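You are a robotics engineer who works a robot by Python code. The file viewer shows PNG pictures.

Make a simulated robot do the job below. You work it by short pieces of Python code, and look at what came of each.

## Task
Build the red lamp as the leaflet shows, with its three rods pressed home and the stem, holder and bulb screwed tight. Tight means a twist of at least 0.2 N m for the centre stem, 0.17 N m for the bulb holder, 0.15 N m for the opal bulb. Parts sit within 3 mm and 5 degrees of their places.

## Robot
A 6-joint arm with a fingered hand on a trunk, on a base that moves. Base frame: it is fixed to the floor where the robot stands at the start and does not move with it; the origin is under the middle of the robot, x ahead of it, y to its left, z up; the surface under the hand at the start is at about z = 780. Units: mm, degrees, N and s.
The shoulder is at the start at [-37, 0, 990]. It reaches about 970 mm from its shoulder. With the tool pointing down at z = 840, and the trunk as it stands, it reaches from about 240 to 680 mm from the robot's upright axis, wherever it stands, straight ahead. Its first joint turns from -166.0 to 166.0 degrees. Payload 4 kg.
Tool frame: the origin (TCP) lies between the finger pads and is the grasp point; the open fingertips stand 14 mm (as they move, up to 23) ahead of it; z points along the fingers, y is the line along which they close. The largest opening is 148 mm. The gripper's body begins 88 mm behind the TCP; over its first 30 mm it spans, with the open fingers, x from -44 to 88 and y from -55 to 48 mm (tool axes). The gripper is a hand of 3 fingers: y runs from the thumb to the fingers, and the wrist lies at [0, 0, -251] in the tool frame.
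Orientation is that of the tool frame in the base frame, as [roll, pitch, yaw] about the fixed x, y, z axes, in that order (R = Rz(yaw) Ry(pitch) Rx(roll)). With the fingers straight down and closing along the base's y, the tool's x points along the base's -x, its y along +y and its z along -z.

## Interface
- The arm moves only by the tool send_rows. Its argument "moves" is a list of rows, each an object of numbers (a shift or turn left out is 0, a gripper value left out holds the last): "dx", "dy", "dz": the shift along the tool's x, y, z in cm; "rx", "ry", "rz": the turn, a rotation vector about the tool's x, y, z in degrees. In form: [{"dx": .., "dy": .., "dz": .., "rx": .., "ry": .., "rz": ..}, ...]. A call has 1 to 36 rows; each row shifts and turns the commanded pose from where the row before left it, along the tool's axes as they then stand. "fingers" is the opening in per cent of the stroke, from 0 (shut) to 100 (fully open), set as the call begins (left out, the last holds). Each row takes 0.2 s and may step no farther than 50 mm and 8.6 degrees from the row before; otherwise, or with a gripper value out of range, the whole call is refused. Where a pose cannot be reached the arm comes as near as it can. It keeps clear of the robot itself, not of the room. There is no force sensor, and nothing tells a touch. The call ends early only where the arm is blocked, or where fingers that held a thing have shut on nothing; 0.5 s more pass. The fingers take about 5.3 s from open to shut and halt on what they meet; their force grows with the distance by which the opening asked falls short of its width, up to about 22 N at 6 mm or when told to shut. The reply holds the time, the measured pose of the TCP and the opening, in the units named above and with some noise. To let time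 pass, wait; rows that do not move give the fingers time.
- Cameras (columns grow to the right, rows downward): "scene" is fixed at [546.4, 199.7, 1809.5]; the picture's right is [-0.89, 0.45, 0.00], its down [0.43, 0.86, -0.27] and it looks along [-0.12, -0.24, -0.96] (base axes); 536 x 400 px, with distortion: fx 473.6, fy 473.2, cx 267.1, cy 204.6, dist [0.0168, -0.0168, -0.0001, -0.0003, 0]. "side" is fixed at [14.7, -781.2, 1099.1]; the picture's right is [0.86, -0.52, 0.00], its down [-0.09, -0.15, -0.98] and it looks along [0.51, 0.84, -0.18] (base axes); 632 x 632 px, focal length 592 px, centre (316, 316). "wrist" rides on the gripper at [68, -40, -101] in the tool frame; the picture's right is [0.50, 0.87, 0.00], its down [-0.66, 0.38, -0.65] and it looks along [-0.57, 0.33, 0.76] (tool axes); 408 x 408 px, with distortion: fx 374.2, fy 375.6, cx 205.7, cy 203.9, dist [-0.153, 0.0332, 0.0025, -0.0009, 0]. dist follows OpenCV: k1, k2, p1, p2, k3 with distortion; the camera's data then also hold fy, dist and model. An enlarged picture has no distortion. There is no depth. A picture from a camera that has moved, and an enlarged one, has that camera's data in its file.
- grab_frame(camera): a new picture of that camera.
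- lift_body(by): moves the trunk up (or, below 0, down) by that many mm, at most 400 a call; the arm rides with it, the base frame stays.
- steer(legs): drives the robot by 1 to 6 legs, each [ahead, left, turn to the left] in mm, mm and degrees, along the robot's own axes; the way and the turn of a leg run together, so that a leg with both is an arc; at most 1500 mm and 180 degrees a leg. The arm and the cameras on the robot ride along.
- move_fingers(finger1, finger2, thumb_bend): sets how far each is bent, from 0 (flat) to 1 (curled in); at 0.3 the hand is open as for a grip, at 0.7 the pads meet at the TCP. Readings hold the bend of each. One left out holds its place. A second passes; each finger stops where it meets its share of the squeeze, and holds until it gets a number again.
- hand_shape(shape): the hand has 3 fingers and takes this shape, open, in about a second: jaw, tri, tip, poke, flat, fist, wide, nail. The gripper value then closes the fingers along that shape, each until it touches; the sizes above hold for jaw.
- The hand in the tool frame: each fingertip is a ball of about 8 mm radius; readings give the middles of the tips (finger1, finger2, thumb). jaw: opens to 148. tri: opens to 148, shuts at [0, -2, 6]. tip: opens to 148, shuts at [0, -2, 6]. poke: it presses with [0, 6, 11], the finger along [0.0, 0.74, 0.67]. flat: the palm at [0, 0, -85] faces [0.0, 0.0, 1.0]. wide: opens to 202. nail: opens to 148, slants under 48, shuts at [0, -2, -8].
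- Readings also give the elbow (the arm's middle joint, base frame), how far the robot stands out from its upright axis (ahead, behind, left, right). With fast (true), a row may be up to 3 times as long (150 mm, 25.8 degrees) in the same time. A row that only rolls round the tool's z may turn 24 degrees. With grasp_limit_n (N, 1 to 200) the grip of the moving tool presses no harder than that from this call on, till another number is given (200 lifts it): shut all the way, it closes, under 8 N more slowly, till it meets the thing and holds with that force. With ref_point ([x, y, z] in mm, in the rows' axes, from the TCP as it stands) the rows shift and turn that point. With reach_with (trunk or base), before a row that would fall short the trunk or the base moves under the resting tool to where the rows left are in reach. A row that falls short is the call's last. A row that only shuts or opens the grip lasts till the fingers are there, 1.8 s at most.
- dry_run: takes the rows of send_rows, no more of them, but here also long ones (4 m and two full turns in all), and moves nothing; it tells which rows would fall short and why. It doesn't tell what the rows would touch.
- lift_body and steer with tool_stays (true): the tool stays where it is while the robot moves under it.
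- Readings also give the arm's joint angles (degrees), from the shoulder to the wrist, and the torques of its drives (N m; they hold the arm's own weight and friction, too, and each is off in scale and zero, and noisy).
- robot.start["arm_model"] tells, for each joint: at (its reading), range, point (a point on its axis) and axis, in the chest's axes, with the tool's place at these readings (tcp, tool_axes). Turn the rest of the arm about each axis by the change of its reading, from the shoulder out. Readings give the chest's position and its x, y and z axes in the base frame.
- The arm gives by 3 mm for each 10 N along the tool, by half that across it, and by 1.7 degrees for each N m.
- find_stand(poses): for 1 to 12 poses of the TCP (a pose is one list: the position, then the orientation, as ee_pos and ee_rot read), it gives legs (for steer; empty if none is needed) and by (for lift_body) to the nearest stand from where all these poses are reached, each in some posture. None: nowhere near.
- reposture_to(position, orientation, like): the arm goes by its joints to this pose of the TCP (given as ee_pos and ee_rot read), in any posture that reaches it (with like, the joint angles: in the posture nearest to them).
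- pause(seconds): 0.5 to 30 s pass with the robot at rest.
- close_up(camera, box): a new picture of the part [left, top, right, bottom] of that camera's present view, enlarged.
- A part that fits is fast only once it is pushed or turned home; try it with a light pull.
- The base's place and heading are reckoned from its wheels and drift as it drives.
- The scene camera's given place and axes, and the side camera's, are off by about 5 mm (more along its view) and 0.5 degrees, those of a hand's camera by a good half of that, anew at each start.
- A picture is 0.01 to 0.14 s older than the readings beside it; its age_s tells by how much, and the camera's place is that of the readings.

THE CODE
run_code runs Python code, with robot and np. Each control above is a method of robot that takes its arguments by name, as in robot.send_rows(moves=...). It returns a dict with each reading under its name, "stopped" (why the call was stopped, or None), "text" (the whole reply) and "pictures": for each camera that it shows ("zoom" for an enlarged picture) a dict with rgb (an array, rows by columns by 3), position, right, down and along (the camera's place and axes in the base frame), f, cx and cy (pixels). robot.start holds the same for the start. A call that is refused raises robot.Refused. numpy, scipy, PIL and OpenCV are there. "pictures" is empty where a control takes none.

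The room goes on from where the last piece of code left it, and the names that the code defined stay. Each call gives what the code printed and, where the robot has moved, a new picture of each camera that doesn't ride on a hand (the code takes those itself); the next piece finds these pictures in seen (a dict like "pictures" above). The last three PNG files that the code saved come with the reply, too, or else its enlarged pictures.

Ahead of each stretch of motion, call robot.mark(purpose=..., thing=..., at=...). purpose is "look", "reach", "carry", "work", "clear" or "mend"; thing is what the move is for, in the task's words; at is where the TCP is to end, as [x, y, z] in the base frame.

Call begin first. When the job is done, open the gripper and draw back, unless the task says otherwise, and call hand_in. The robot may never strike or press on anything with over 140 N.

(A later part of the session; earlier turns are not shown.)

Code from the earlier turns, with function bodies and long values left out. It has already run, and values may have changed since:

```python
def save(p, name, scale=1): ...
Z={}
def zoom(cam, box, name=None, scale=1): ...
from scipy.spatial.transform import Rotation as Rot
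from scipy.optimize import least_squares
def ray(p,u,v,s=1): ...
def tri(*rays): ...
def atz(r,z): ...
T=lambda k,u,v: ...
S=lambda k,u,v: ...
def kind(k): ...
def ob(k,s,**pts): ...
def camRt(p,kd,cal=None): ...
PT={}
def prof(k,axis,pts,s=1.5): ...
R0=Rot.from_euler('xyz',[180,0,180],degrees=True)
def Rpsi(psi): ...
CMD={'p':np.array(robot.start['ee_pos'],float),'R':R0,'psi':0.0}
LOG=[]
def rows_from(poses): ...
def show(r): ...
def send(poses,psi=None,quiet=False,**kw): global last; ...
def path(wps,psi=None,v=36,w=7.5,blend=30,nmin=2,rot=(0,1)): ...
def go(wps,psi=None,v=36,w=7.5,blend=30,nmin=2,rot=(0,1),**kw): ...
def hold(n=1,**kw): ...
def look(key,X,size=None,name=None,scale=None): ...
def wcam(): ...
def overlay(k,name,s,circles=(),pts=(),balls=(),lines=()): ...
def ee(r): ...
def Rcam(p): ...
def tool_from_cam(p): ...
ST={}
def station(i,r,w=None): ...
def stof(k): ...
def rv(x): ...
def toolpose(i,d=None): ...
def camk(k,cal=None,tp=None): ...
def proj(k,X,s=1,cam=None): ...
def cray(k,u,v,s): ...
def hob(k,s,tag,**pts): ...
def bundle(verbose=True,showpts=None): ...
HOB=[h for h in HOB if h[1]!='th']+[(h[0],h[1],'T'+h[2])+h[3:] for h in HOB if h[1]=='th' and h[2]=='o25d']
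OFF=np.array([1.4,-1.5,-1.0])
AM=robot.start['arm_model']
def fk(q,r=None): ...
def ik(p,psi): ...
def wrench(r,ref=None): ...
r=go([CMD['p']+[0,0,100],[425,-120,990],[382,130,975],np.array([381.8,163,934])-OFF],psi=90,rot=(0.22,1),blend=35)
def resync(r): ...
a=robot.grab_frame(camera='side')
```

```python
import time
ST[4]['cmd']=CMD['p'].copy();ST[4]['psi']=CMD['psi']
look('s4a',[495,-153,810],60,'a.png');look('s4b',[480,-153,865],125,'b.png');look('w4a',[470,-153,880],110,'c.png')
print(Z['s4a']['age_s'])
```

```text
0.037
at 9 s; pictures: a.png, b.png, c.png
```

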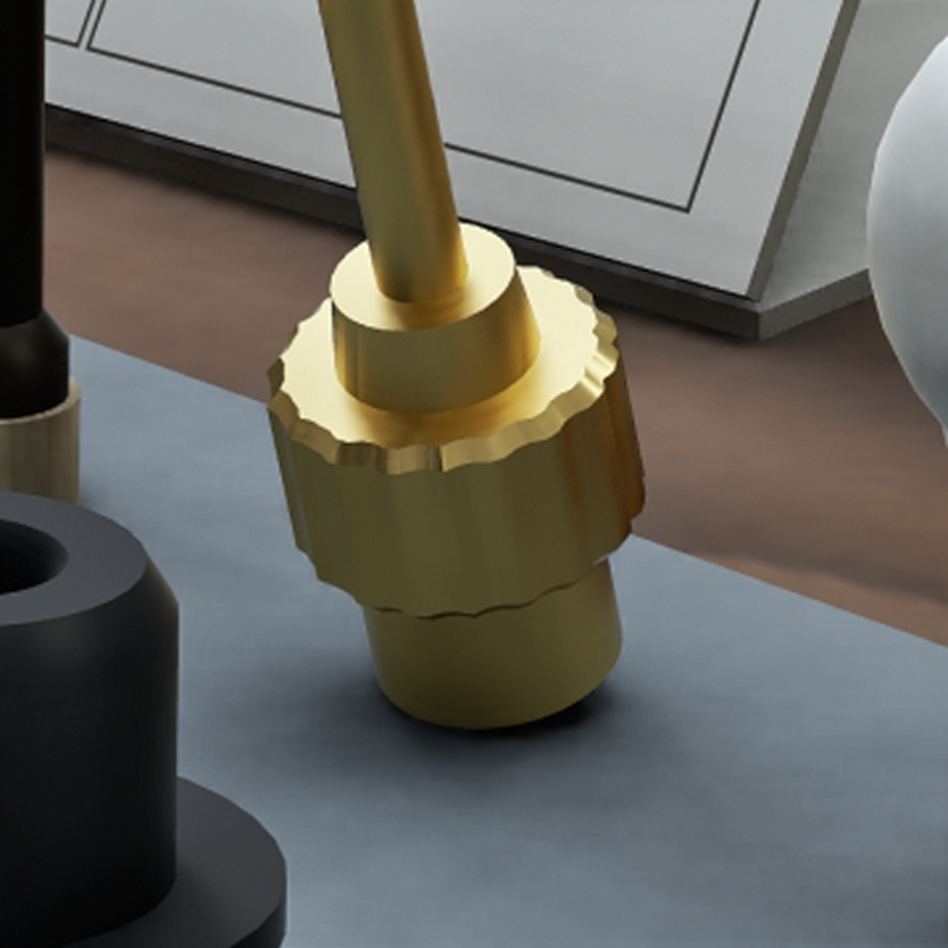

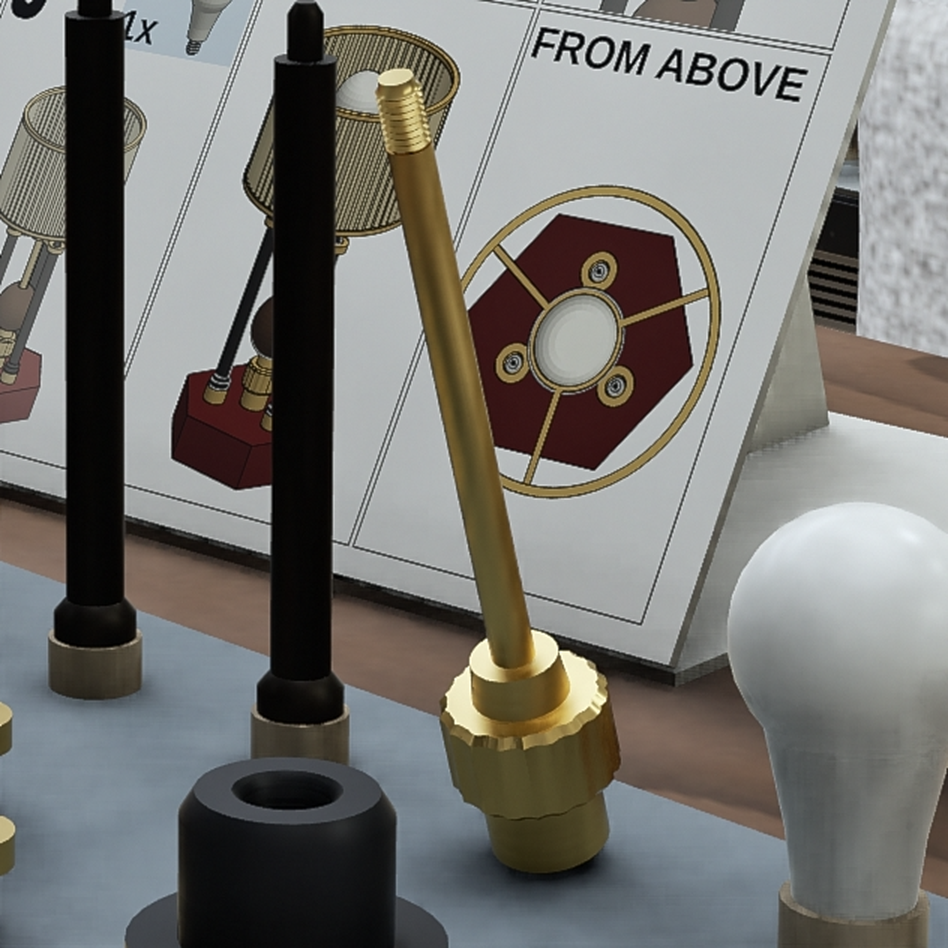

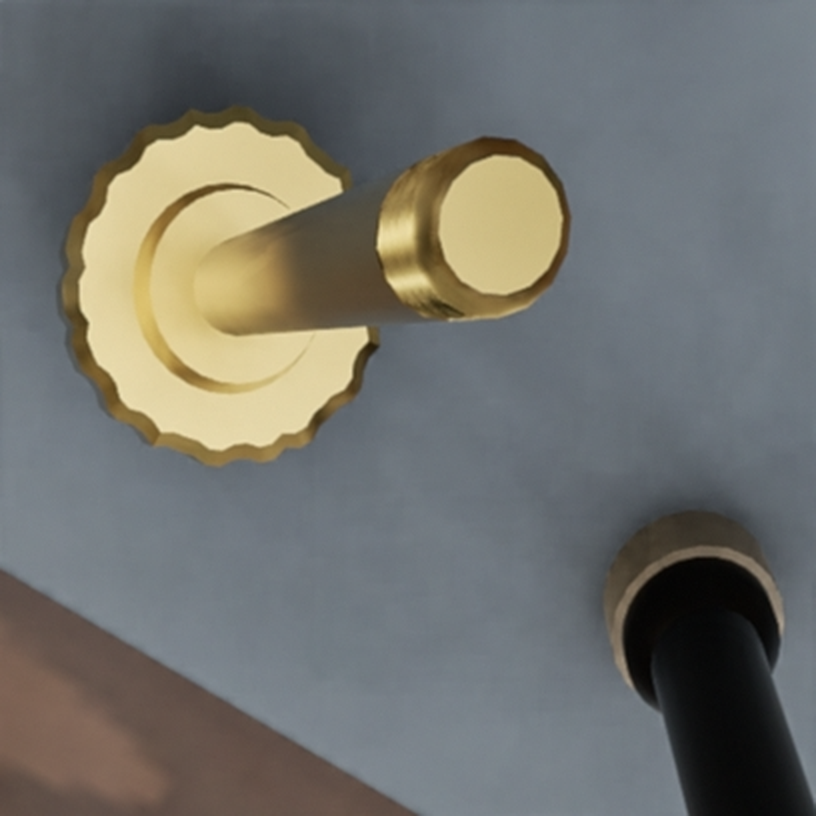

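```python
print(tri(cray('s4b',396,77,1.5),cray('w4a',502,225,2)),tri(cray('s4b',514,657,1.5),cray('w4a',238,286,2)))
r=robot.pause(seconds=0.5);last=r;show(r)
CMD['psi']=resync(r);station(5,r)
look('s5a',[460,-170,830],150,'a.png');look('t5a',[450,-170,800],130,'b.png')
```

```text
(array([ 448.9 , -169.72,  944.47]), [np.float64(0.16873330917165974), np.float64(0.16873330917166068)]) (array([ 485.42, -157.24,  830.99]), [np.float64(0.1046535952693163), np.float64(0.10465359526953541)])
t 9.1 stop None cmd [ 486.32 -150.13  976.33] 11.8 pos [486.0, -150.7, 976.4] rot [-179.8, 0.1, -168.2] open 0.0 j [17.8, 16.2, 0.0, 82.0, 3.6, 70.7, -120.4] tq [0.75, -18.3, -0.09, -8.03, 0.06, -0.07, 0.02]
resync [ 486.31 -150.23  976.14] 11.745805467329626
station 5 ee-cmd [-0.31 -0.47  0.26] cam-cmd [ 0.31  0.47 -0.26] rot err [0. 0. 0.]
at 9 s; pictures: scene, side, a.png, b.png
```

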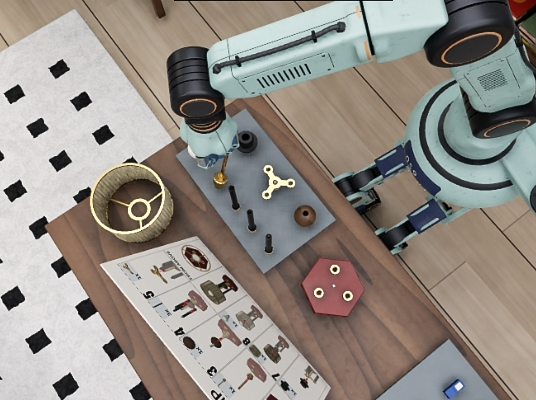

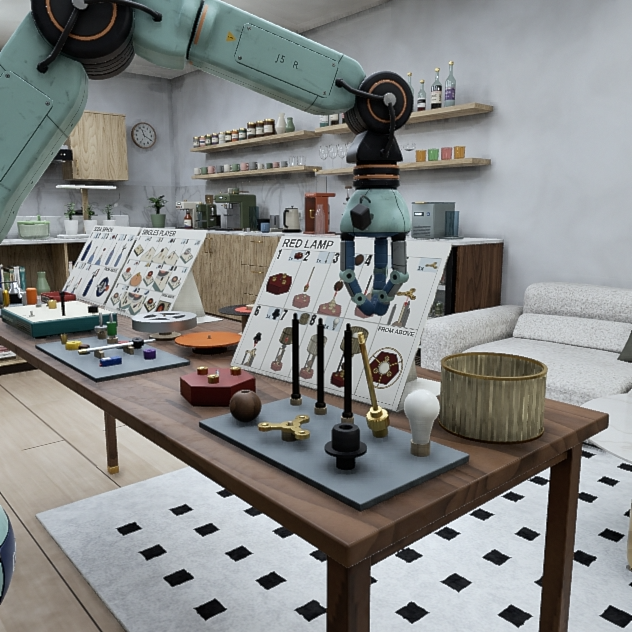

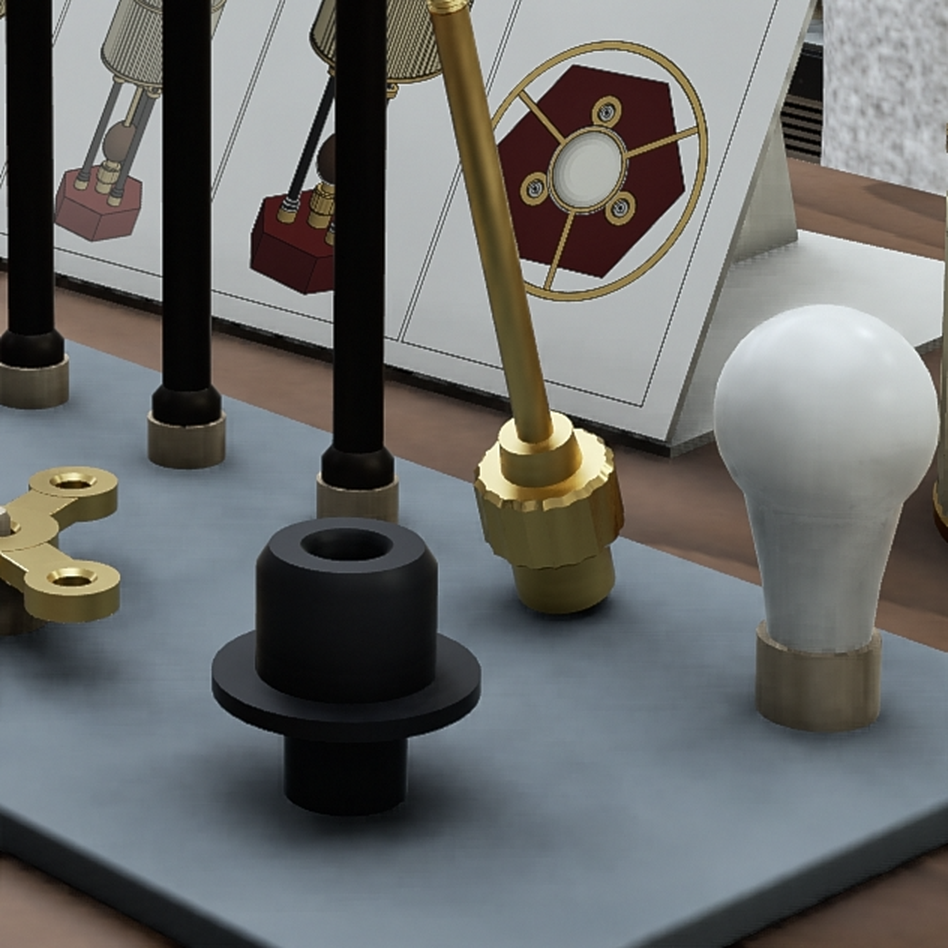

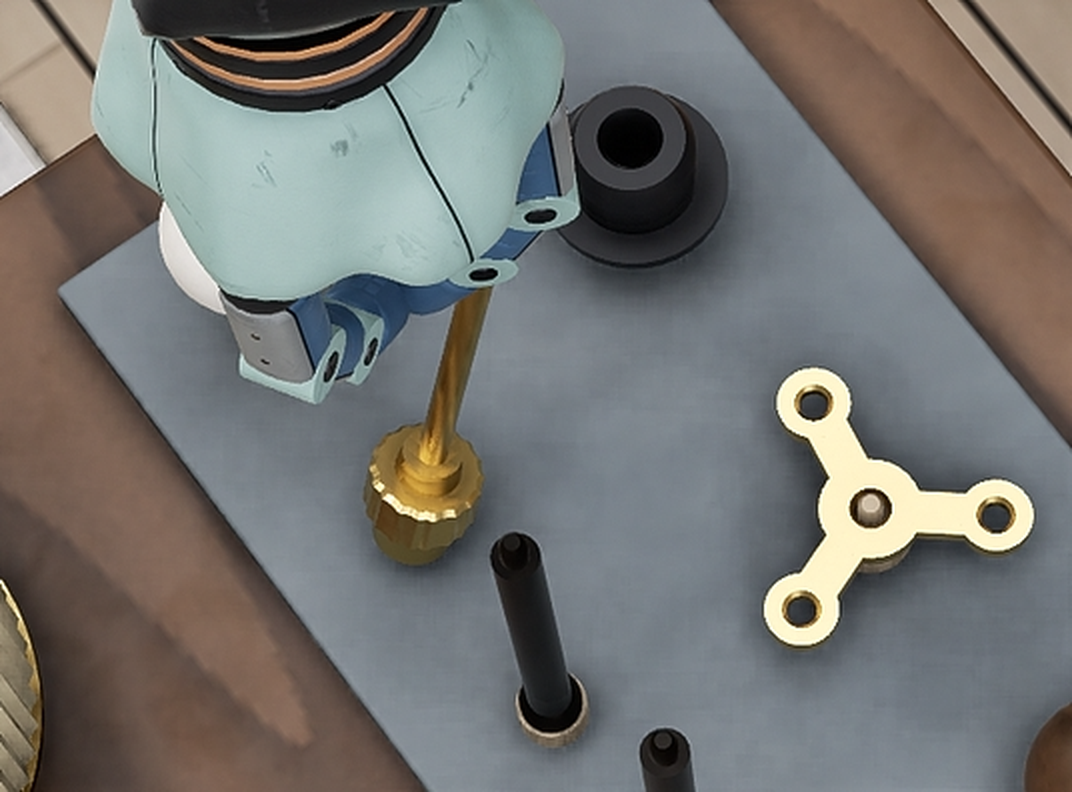

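```python
print(prof('s3a',PT['stem'],[(472,39),(468,682),(407,893),(528,893),(470,430)]))
print(prof('s_tops',PT['stem'],[(876,169)]),prof('s_right',PT['stem'],[(367,346),(291,597),(434,597)]))
print(tri(cray('s3a',468,682,1.5),cray('w3a',406,337,2)), toolpose(3)[0])
p,R=toolpose(3);tips=[p+R@t for t in LOG[2][2]['fingertips']]
overlay('w3a','a.png',2,balls=[(t,8) for t in tips],pts=tips+[p],lines=[(p+R@[0,0,-50],p+R@[0,0,95])],circles=[(p+R@[0,0,5],3.9)])
overlay('s3a','b.png',1.5,balls=[(t,8) for t in tips],pts=tips+[p,PT['stem']],circles=[([*PT['stem'][:2],788.6],11)])
for l in LOG: print({k:l[2][k] for k in ['time','opening','bend','fingertips']})
print(LOG[2][2]['text'])
```

```text
[(-1.1, 950.1), (0.2, 830.2), (-10.4, 789.0), (11.9, 789.9), (-0.2, 877.9)]
[(0.0, 949.4)] [(0.1, 829.6), (-11.0, 788.4), (11.1, 789.3)]
(array([ 497.09, -153.29,  830.23]), [np.float64(0.045776336180991146), np.float64(0.04577633618110244)]) [ 497.17 -152.61  884.72]
{'time': 3.1, 'opening': 35.4, 'bend': [0.6, 0.6, 0.6], 'fingertips': [[22.7, 12.9, 6.2], [-21.6, 12.7, 5.8], [0.0, -26.6, 5.9]]}
{'time': 5.8, 'opening': 18.0, 'bend': [0.62, 0.62, 0.65], 'fingertips': [[19.0, 10.6, 7.1], [-18.4, 9.9, 7.0], [-0.1, -19.4, 6.9]]}
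{'time': 7.2, 'opening': 4.5, 'bend': [0.7, 0.7, 0.68], 'fingertips': [[6.8, 5.3, 4.7], [-6.6, 3.7, 4.8], [-0.6, -9.5, 5.3]]}
{'time': 8.6, 'opening': 0.0, 'bend': [0.69, 0.71, 0.7], 'fingertips': [[6.6, 3.9, 6.7], [-5.3, 2.7, 5.9], [-0.4, -7.7, 7.2]]}
time: 7.2
ee_pos: [496.9, -152.7, 885.5]
ee_rot: [-179.9, -0.1, -170.2]
opening: 4.5
shape: jaw
bend: [0.7, 0.7, 0.68]
fingertips: [[6.8, 5.3, 4.7], [-6.6, 3.7, 4.8], [-0.6, -9.5, 5.3]]
joint angles: [17.1, 22.6, 0.0, 87.1, 3.8, 59.4, -118.5]
joint torques: [1.1, -21.35, -0.58, -7.82, 0.01, 0.02, 0.03]
elbow: [197.8, -52.0, 1279.1]
joints allow a turn about the tool's z of: [290.0, -50.0]
trunk travel left (down, up): [-139.0, 178.0]
robot x, y, heading: [-0.9, -0.7, -0.1]
stands out: [551.0, 316.0, 356.0, 260.0]
chest position: [-66.3, -0.1, 995.5]
chest axes: [[0.9798, 0.0, -0.2001], [0.0, 1.0, 0.0], [0.2001, 0.0, 0.9798]]
at 9 s; pictures: a.png, b.png
```

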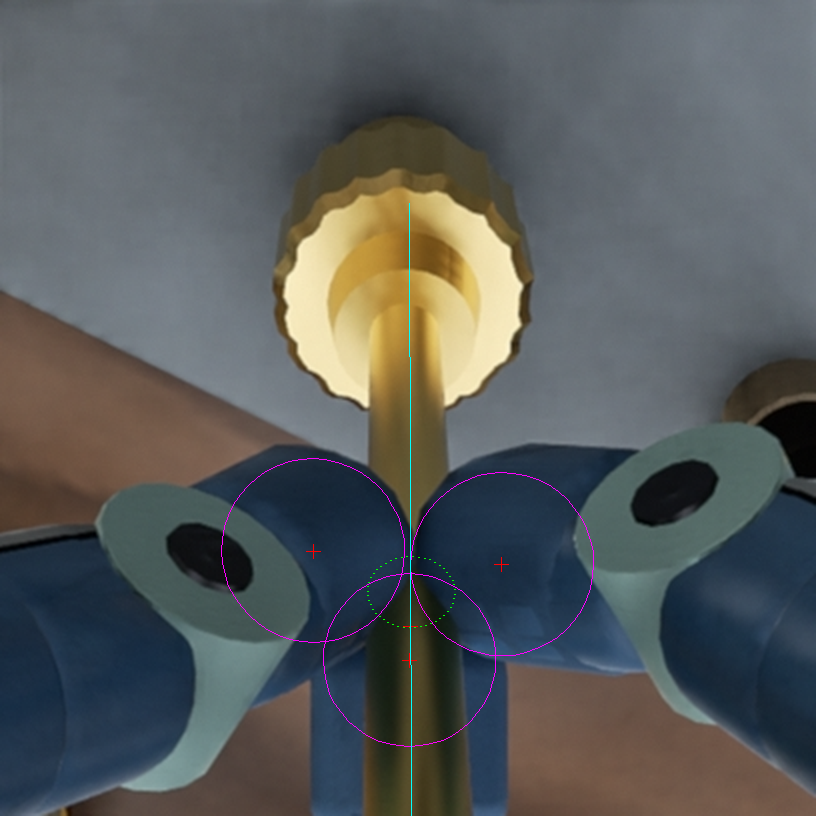

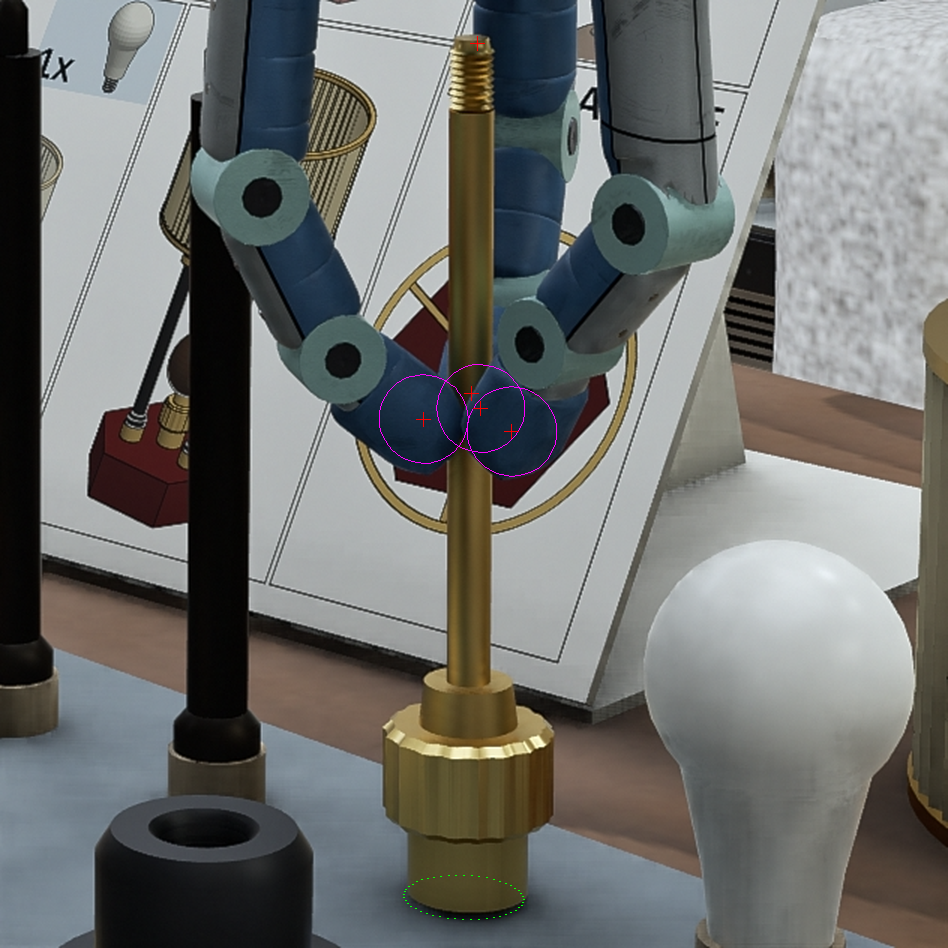

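```python
def ease(t,a=0.25):
    t=np.clip(t,0,1);vm=1/(1-a)
    return np.where(t<a,vm*t*t/2/a,np.where(t>1-a,1-vm*(1-t)**2/2/a,vm*(t-a/2)))
def goR(wps,R1,psi,v=36,w=7.0,blend=30,nmin=2,rot=(0,1),**kw):
    Ra=CMD['R'];d=(R1*Ra.inv()).as_rotvec(degrees=True);n=max(nmin,int(np.ceil(np.linalg.norm(d)/w/0.85/(rot[1]-rot[0]))))
    poses,_=path(wps,None,v,w,blend,n);n=len(poses)
    poses=[(q,Rot.from_rotvec(d*float(ease(((i+1)/n-rot[0])/(rot[1]-rot[0]),0.15)),degrees=True)*Ra) for i,(q,_) in enumerate(poses)]
    return send(poses,psi,**kw)
def tiltto(a):
    a=np.array(a,float)/np.linalg.norm(a);c=np.cross([0,0,1],a);return Rot.from_rotvec(c/np.linalg.norm(c)*np.arccos(a[2]))
top=tri(cray('s4b',396,77,1.5),cray('w4a',502,225,2))[0];neck=tri(cray('s4b',514,657,1.5),cray('w4a',238,286,2))[0]
ax=(top-neck)/np.linalg.norm(top-neck);print(ax,np.linalg.norm(top-neck),top-160.4*ax)
robot.mark(purpose='mend',thing='centre stem',at=list(np.round(top-64*ax)))
r=goR([[462,-161,988],top+33*ax],tiltto(ax)*Rpsi(10),10,nmin=7,fingers=25)
station(6,r)
look('w6a',top-50*ax,190,'a.png');look('s6a',top-40*ax,150,'b.png')
```

```text
[-0.3  -0.1   0.95] 119.85720216863605 [ 497.77 -153.01  792.61]
t 10.8 stop None cmd [ 438.85 -173.16  975.71] 10 pos [440.2, -173.3, 975.8] rot [177.4, 18.4, -170.5] open 37.0 j [29.6, 3.3, 0.0, 105.0, 24.8, 51.0, -142.4] tq [0.91, -14.77, -0.17, -7.56, 0.32, -0.31, 0.0]
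station 6 ee-cmd [ 1.35 -0.14  0.09] cam-cmd [ 1.5  -0.61 -0.01] rot err [-0.25 -0.01 -0.1 ]
at 11 s; pictures: scene, side, a.png, b.png
```

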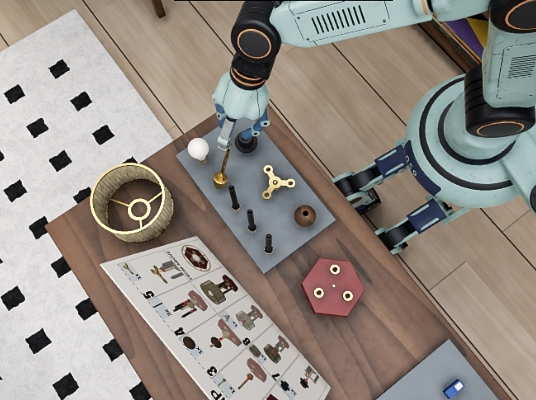

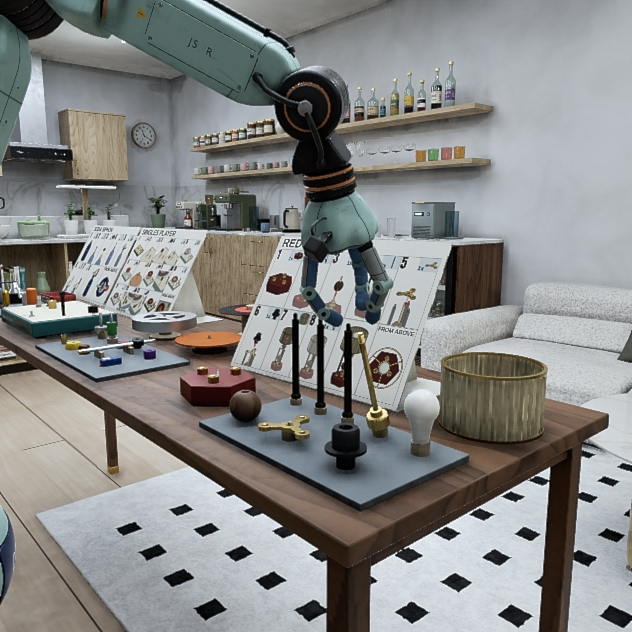

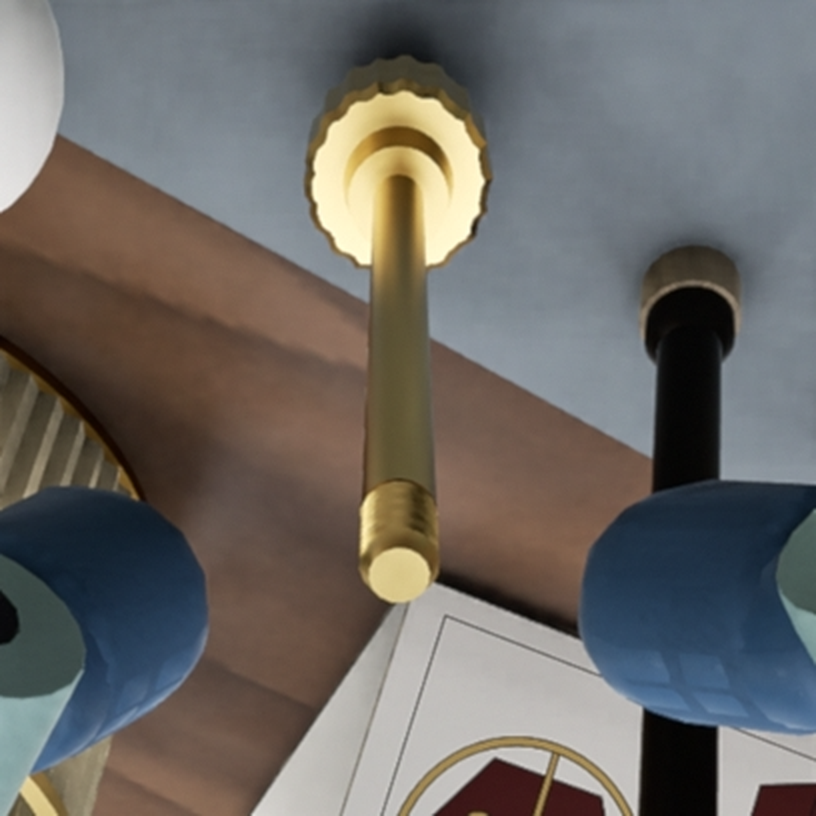

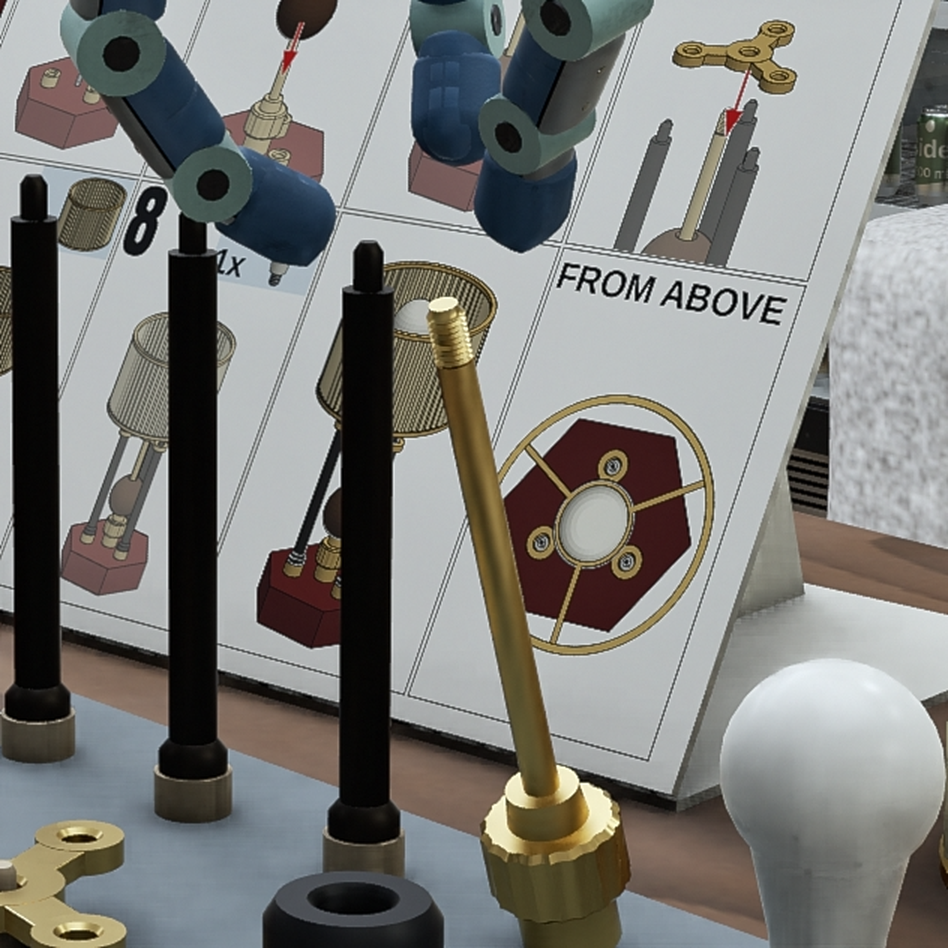

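```python
ob('s4b',1.5,ltop=(396,77),lneck=(514,657));ob('w4a',2,ltop=(502,225),lneck=(238,286));ob('w6a',2,ltop=(400,575),lneck=(398,198))
hob('s6a',1.5,'o25b',f1m=(122,53),f1d=(212,183),f2d=(497,20))
bundle(showpts=['ltop','lneck','stud','stem'])
def sync(i):
    p,R=toolpose(i);CMD['p']=p.copy();CMD['R']=Rot.from_matrix(R)
sync(6)
top,neck=PT['ltop'],PT['lneck'];ax=(top-neck)/np.linalg.norm(top-neck)
p,R=toolpose(6);print(R.T@(top-p),R.T@(neck-p))
r=goR([top-64*ax],tiltto(ax)*Rpsi(10),10,nmin=7,fingers=12)
print(r['fingertips'],r['bend'])
r=hold(1,fingers=0,grasp_limit_n=6);print(r['fingertips'],r['bend'])
station(7,r)
look('w7a',top-95*ax,200,'a.png');look('s7a',top-80*ax,125,'b.png')
```

```text
cost 19.288550659477178 {'side': array([ 0.13,  0.45, -1.57,  0.19, -0.1 ,  0.08]), 'scene': array([-2.92, -2.45,  2.02,  0.21, -0.2 ,  0.04]), 'wrist': array([-0.35,  0.86,  3.42, -0.12,  0.01, -0.02])}
{'To25d': array([ 36.84,   8.76, -15.84]), 'o100d': array([ 78.46,   8.37, -17.38]), 'o100m': array([ 66.88,   9.08, -49.74]), 'o25bd': array([ 42.96,   8.36, -11.38]), 'o25bm': array([-11358.71, -94116.78,  37202.93]), 'o25d': array([ 42.38,   8.74, -11.23]), 'o25m': array([ 53.79,   9.42, -43.26])}
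st 0 [ 0.02 -0.07  0.07  0.   -0.01 -0.05] true-cmd [ 0.34 -0.72  0.  ]
st 1 [-0.05  0.17  0.12 -0.    0.11  0.09] true-cmd [ 1.4  -1.4  -0.78]
st 4 [ 0.18 -0.26 -0.04 -0.02  0.01  0.01] true-cmd [ 0.27 -0.12 -0.12]
st 6 [-0.17  0.22 -0.15  0.03  0.09 -0.04] true-cmd [ 1.28 -0.22 -0.12]
ltop [ 449.04 -169.95  944.72]
lneck [ 485.5  -157.52  831.39]
stud [381.82 162.7  828.03]
stem [ 497.08 -152.92  949.5 ]
[ 0.89  0.35 32.29] [  0.66   0.81 152.  ]
t 12.6 stop None cmd [ 468.53 -163.31  884.13] 10 pos [469.2, -162.7, 886.3] rot [177.2, 18.6, -170.2] open 17.7 j [25.5, 12.6, 0.0, 107.6, 29.0, 38.9, -145.9] tq [0.88, -16.62, -0.28, -7.06, 0.35, -0.3, 0.02]
[[11.5, 4.9, 3.9], [-9.8, 5.2, 3.4], [-0.1, -12.6, 3.9]] [0.68, 0.69, 0.65]
t 13.7 stop None cmd [ 468.53 -163.31  884.13] 10 pos [469.4, -162.7, 885.8] rot [177.2, 18.6, -170.2] open 4.7 j [25.5, 12.6, 0.0, 107.6, 29.1, 38.8, -146.0] tq [0.7, -16.9, -0.41, -7.56, 0.24, -0.21, 0.01]
[[9.0, 4.9, 5.2], [-8.6, 5.1, 6.3], [-0.4, -8.8, 6.4]] [0.69, 0.69, 0.69]
station 7 ee-cmd [0.87 0.61 1.67] cam-cmd [ 1.07  2.22 -0.58] rot err [-0.04 -0.1   0.25]
at 14 s; pictures: scene, side, a.png, b.png
```

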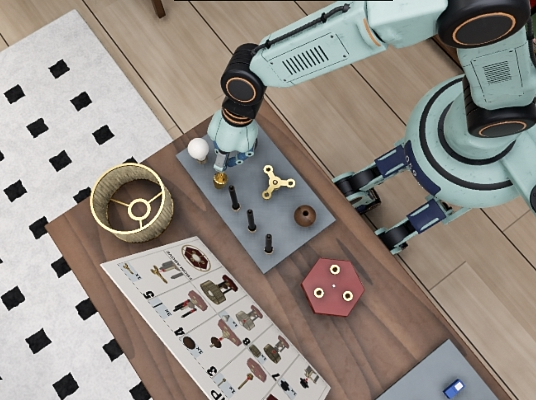

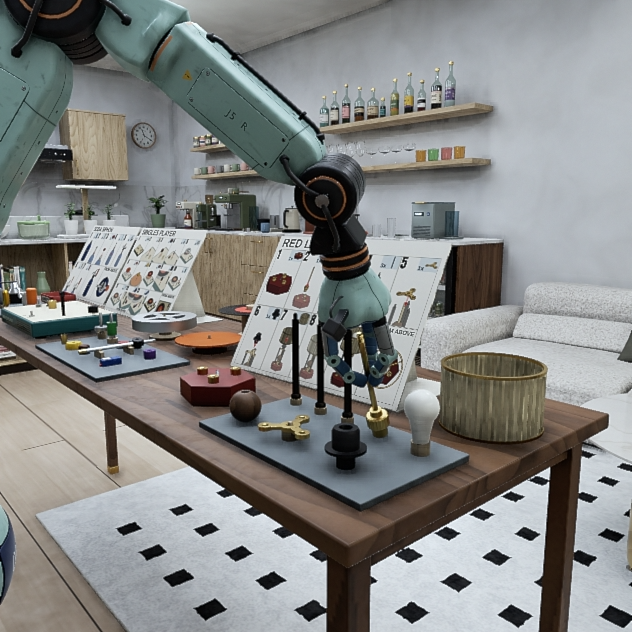

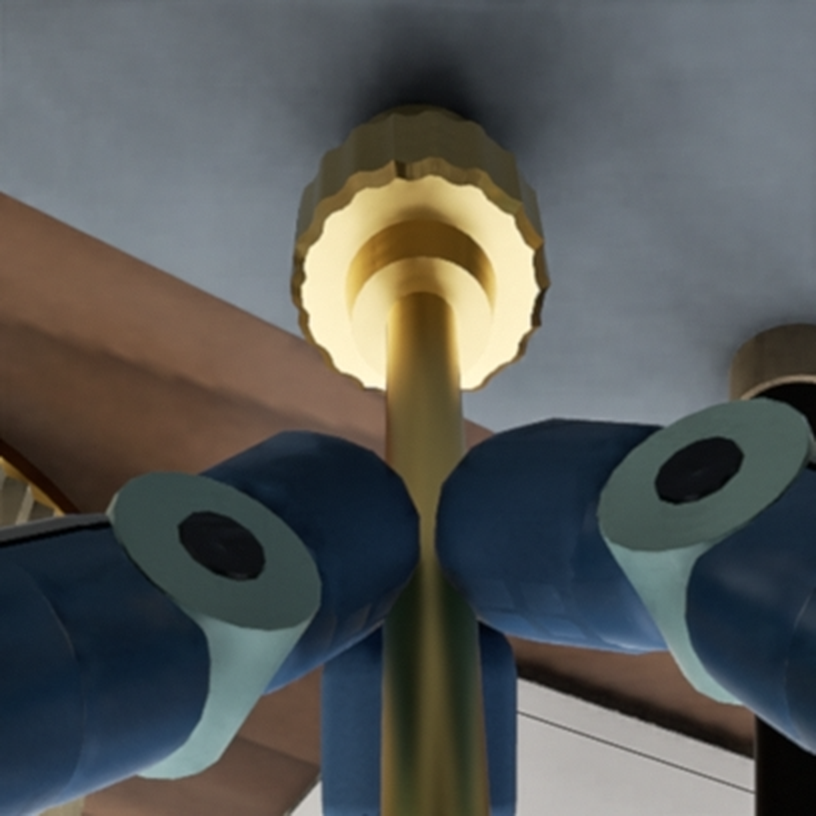

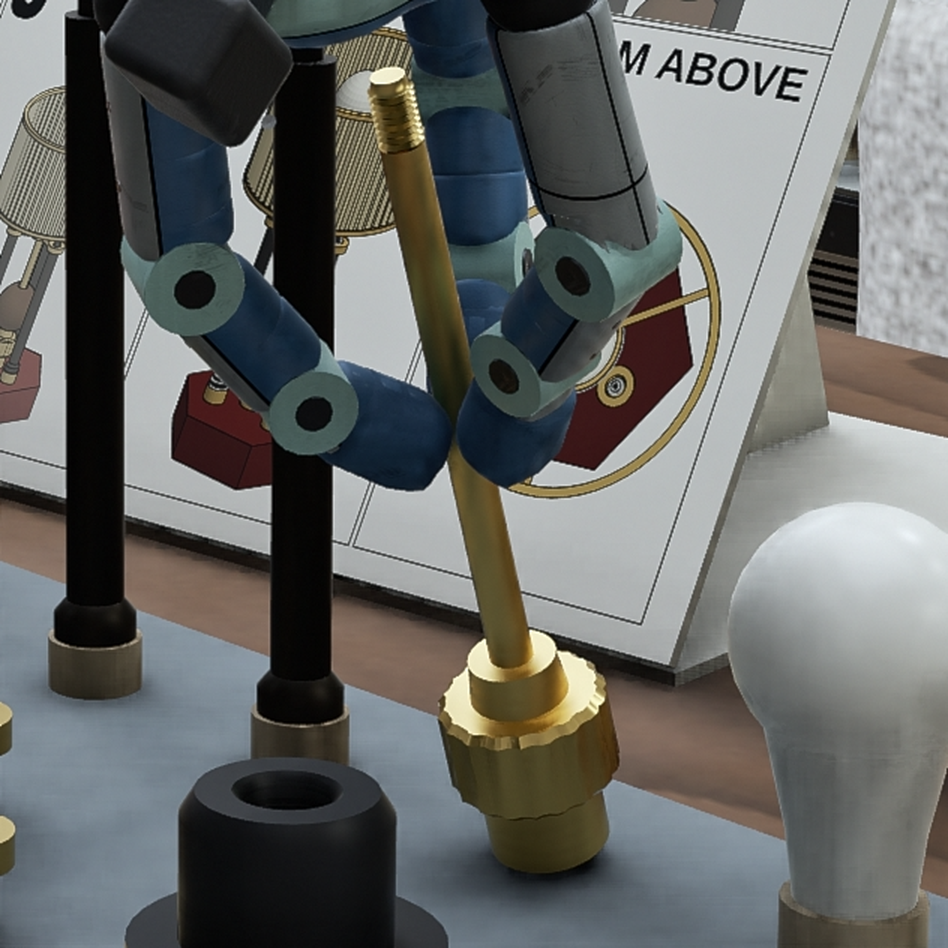

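```python
HOB=[h for h in HOB if h[2]!='o25bm']
top7=tri(cray('s7a',387,75,1.5),(neck,ax))[0];neck7=tri(cray('s7a',512,657,1.5),cray('w7a',423,325,2))[0];print(neck7)
p,R=toolpose(7);print('neck in tool',R.T@(neck7-p),'top',R.T@(top7-p))
sync(7)
foot=CMD['p']+CMD['R'].apply([0,0,96.5]);print('foot',foot)
Ra=CMD['R'];d=(Rpsi(10)*Ra.inv()).as_rotvec(degrees=True);poses=[]
for t in np.arange(1,9)/8:
    e=float(ease(t));Ri=Rot.from_rotvec(d*e,degrees=True)*Ra;f=foot+(np.array([497.1,-152.9,791.3])-foot)*e
    poses.append((f-Ri.apply([0,0,96.5]),Ri))
robot.mark(purpose='mend',thing='centre stem',at=[497,-153,888])
r=send(poses,10);print(r['fingertips'],r['bend'])
station(8,r)
look('w8a',[497,-153,853],200,'a.png'); look('s8a',[497,-153,870],125,'b.png')
```

```text
[ 487.1  -154.85  830.36]
neck in tool [-0.25  0.8  57.16] top [  1.71  -0.95 -64.94]
foot [ 499.04 -151.55  793.01]
t 15.6 stop None cmd [ 497.1 -152.9  887.8] 10 pos [495.2, -153.6, 889.6] rot [179.9, 0.2, -169.7] open 4.4 j [17.4, 22.0, 0.0, 87.4, 4.2, 59.3, -119.4] tq [1.5, -21.36, -0.59, -7.69, 0.06, -0.14, 0.05]
[[8.7, 5.9, 6.4], [-8.6, 5.1, 6.3], [-0.4, -8.8, 6.4]] [0.69, 0.69, 0.69]
station 8 ee-cmd [-1.9 -0.7  1.8] cam-cmd [ 0.    0.25 -0.57] rot err [ 0.17 -0.35  0.22]
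at 16 s; pictures: scene, side, a.png, b.png
```

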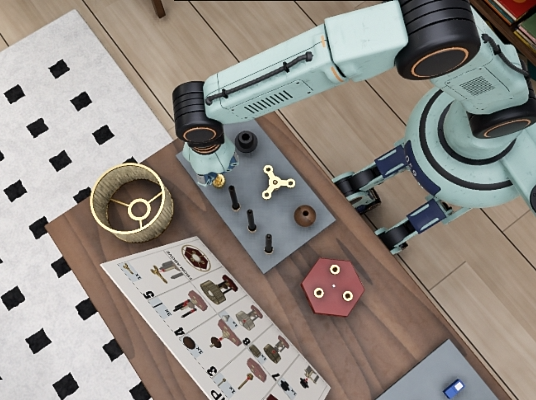

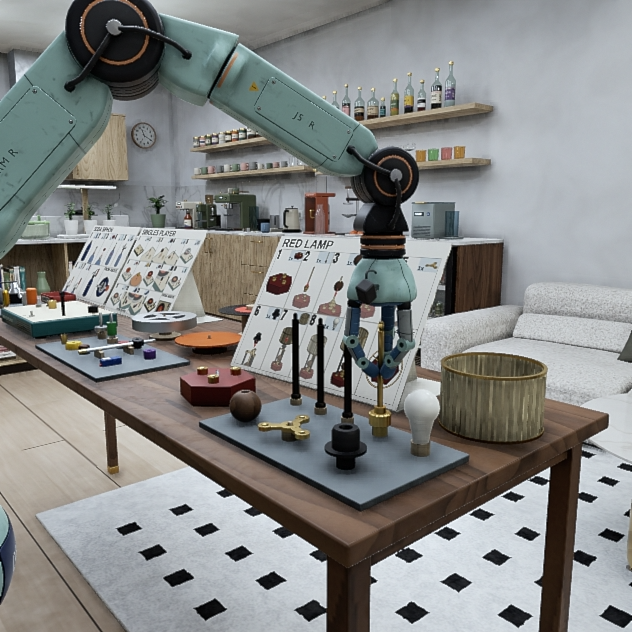

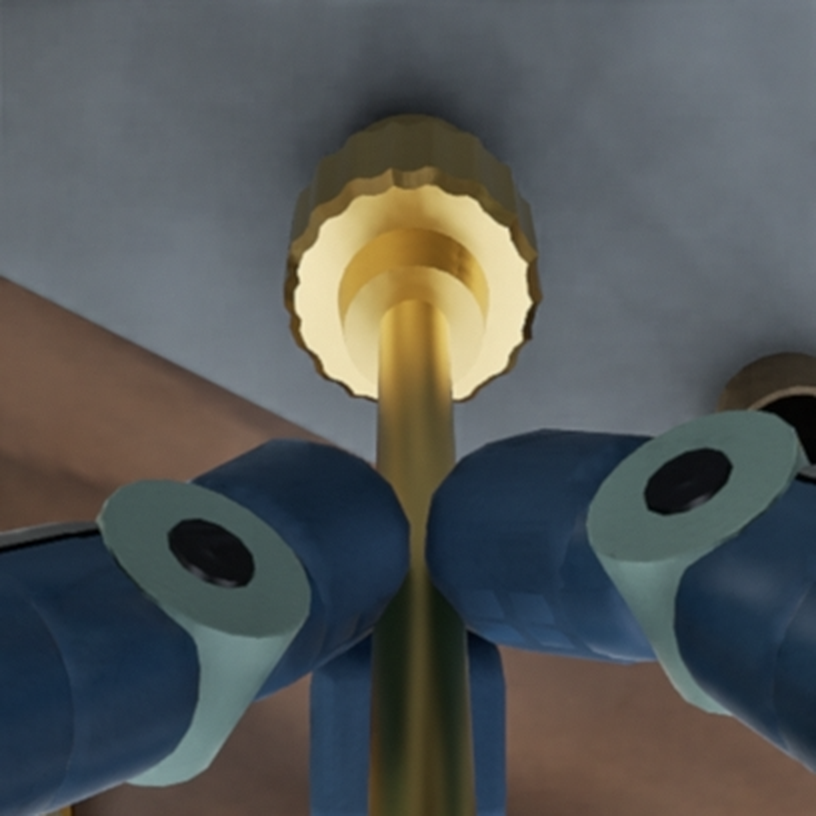

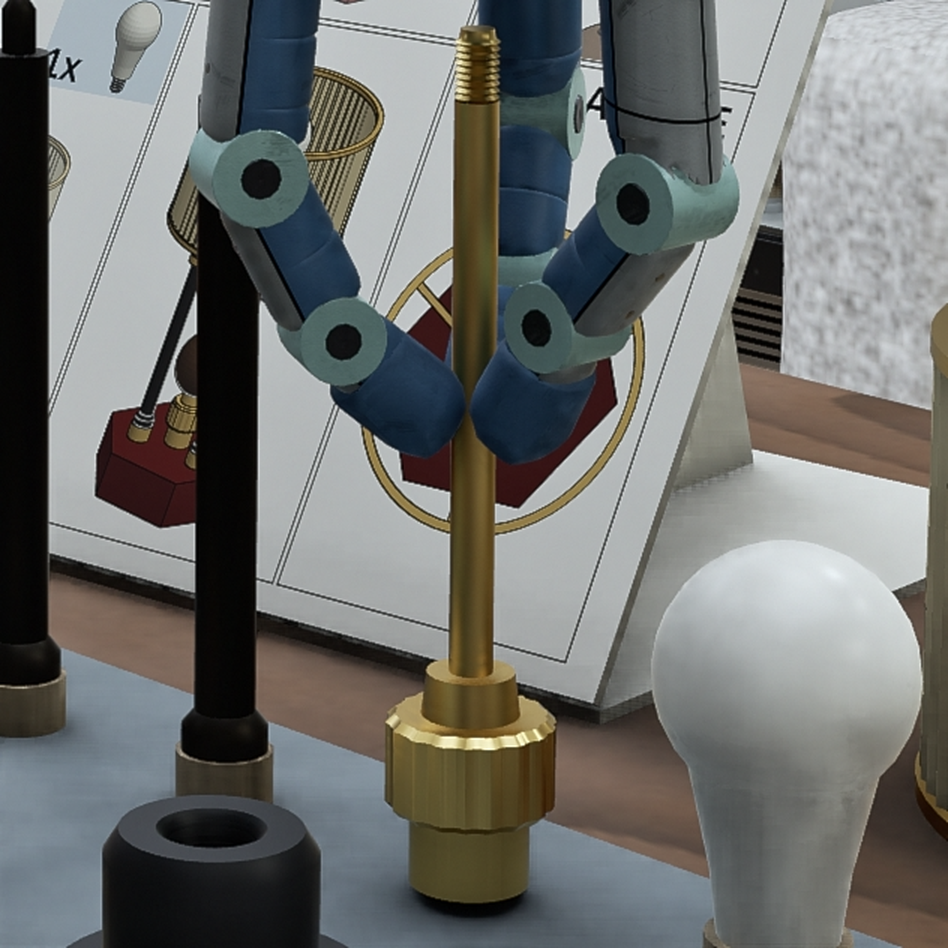

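```python
robot.mark(purpose='carry',thing='centre stem',at=[382,163,924])
r=go([CMD['p']+[0,0,22]],v=6);print(r['fingertips'],r['bend'])
station(9,r)
look('w9a',[497,-153,875],200,'a.png'); look('s9a',[497,-153,880],135,'b.png')
```

```text
t 16.9 stop None cmd [ 497.1 -152.9  909.8] 10 pos [495.8, -153.1, 911.7] rot [179.8, 0.0, -169.8] open 4.4 j [17.6, 21.0, 0.0, 85.3, 4.2, 62.8, -119.4] tq [1.41, -20.69, -0.14, -8.25, 0.07, 0.04, 0.01]
[[8.7, 5.9, 6.4], [-8.6, 5.1, 6.3], [-0.4, -8.8, 6.4]] [0.69, 0.69, 0.69]
station 9 ee-cmd [-1.3 -0.2  1.9] cam-cmd [-0.84 -0.74  0.26] rot err [ 0.35 -0.05  0.21]
at 17 s; pictures: scene, side, a.png, b.png
```

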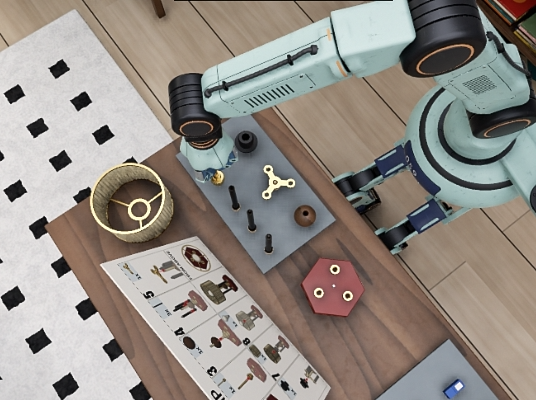

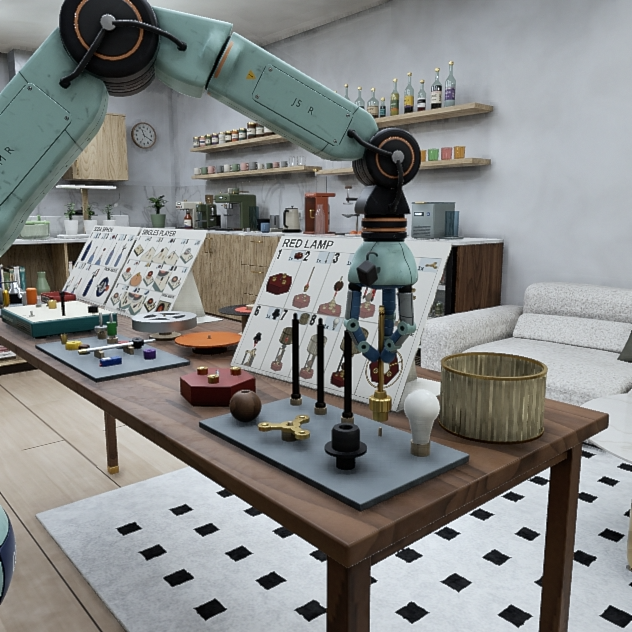

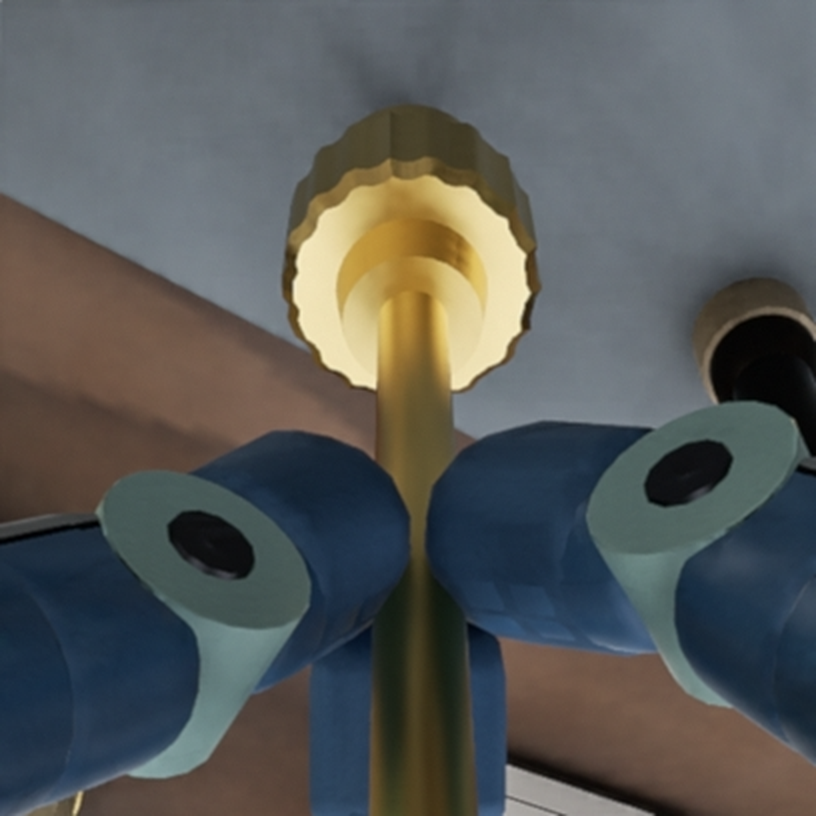

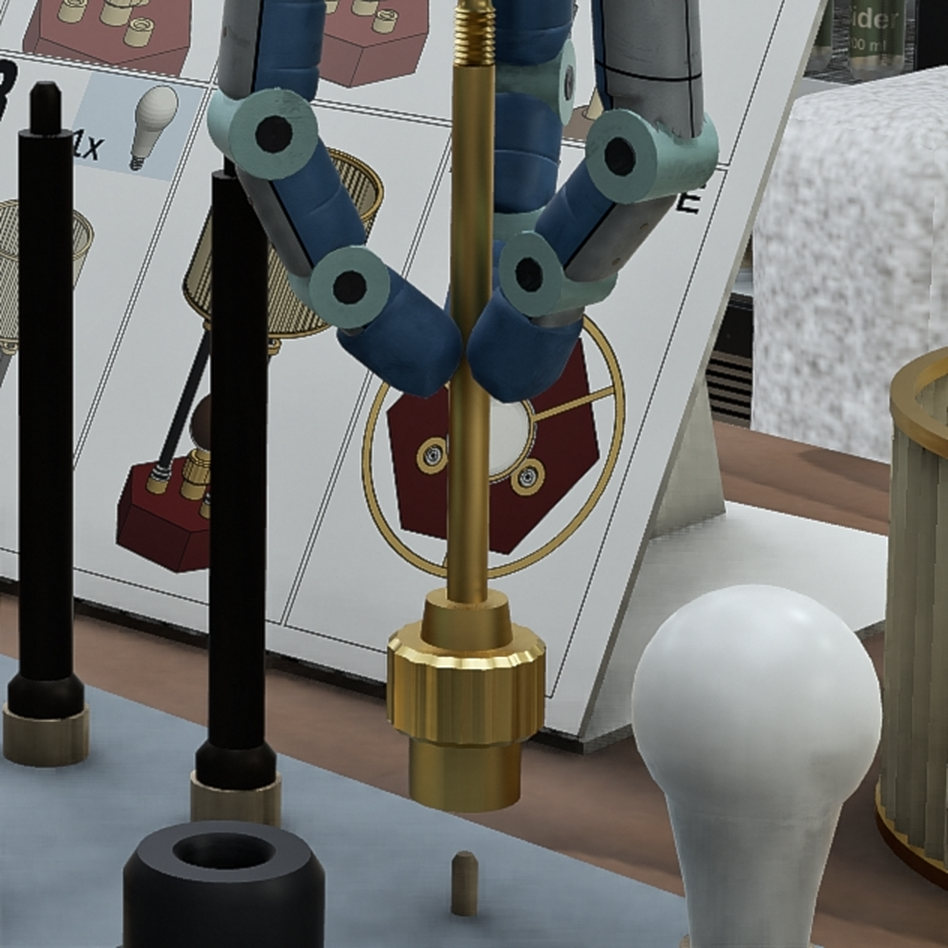

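```python
r=go([[497,-153,985],[425,-120,985],[382,130,970],[381.8,162.7,932]],psi=90,rot=(0.22,1),blend=35,v=24)
print(r['fingertips'],r['bend'])
station(10,r)
look('w10a',[382,163,850],200,'a.png'); look('s10a',[382,163,860],105,'b.png');look('s10b',[382,163,950],105,'c.png')
```

```text
t 22.2 stop None cmd [381.8 162.7 932. ] 90 pos [380.5, 161.7, 933.9] rot [-179.9, 0.1, -90.0] open 4.0 j [-23.6, 4.6, 0.0, 107.7, -5.5, 57.0, -153.8] tq [-0.58, -15.34, -0.41, -8.04, 0.05, -0.11, 0.01]
[[8.7, 5.9, 6.4], [-8.6, 5.1, 6.3], [-0.4, -8.8, 6.4]] [0.69, 0.69, 0.69]
station 10 ee-cmd [-1.3 -1.   1.9] cam-cmd [-2.78 -2.02 -0.74] rot err [ 0.05 -0.15 -0.13]
at 22 s; pictures: scene, side, a.png, b.png, c.png
```

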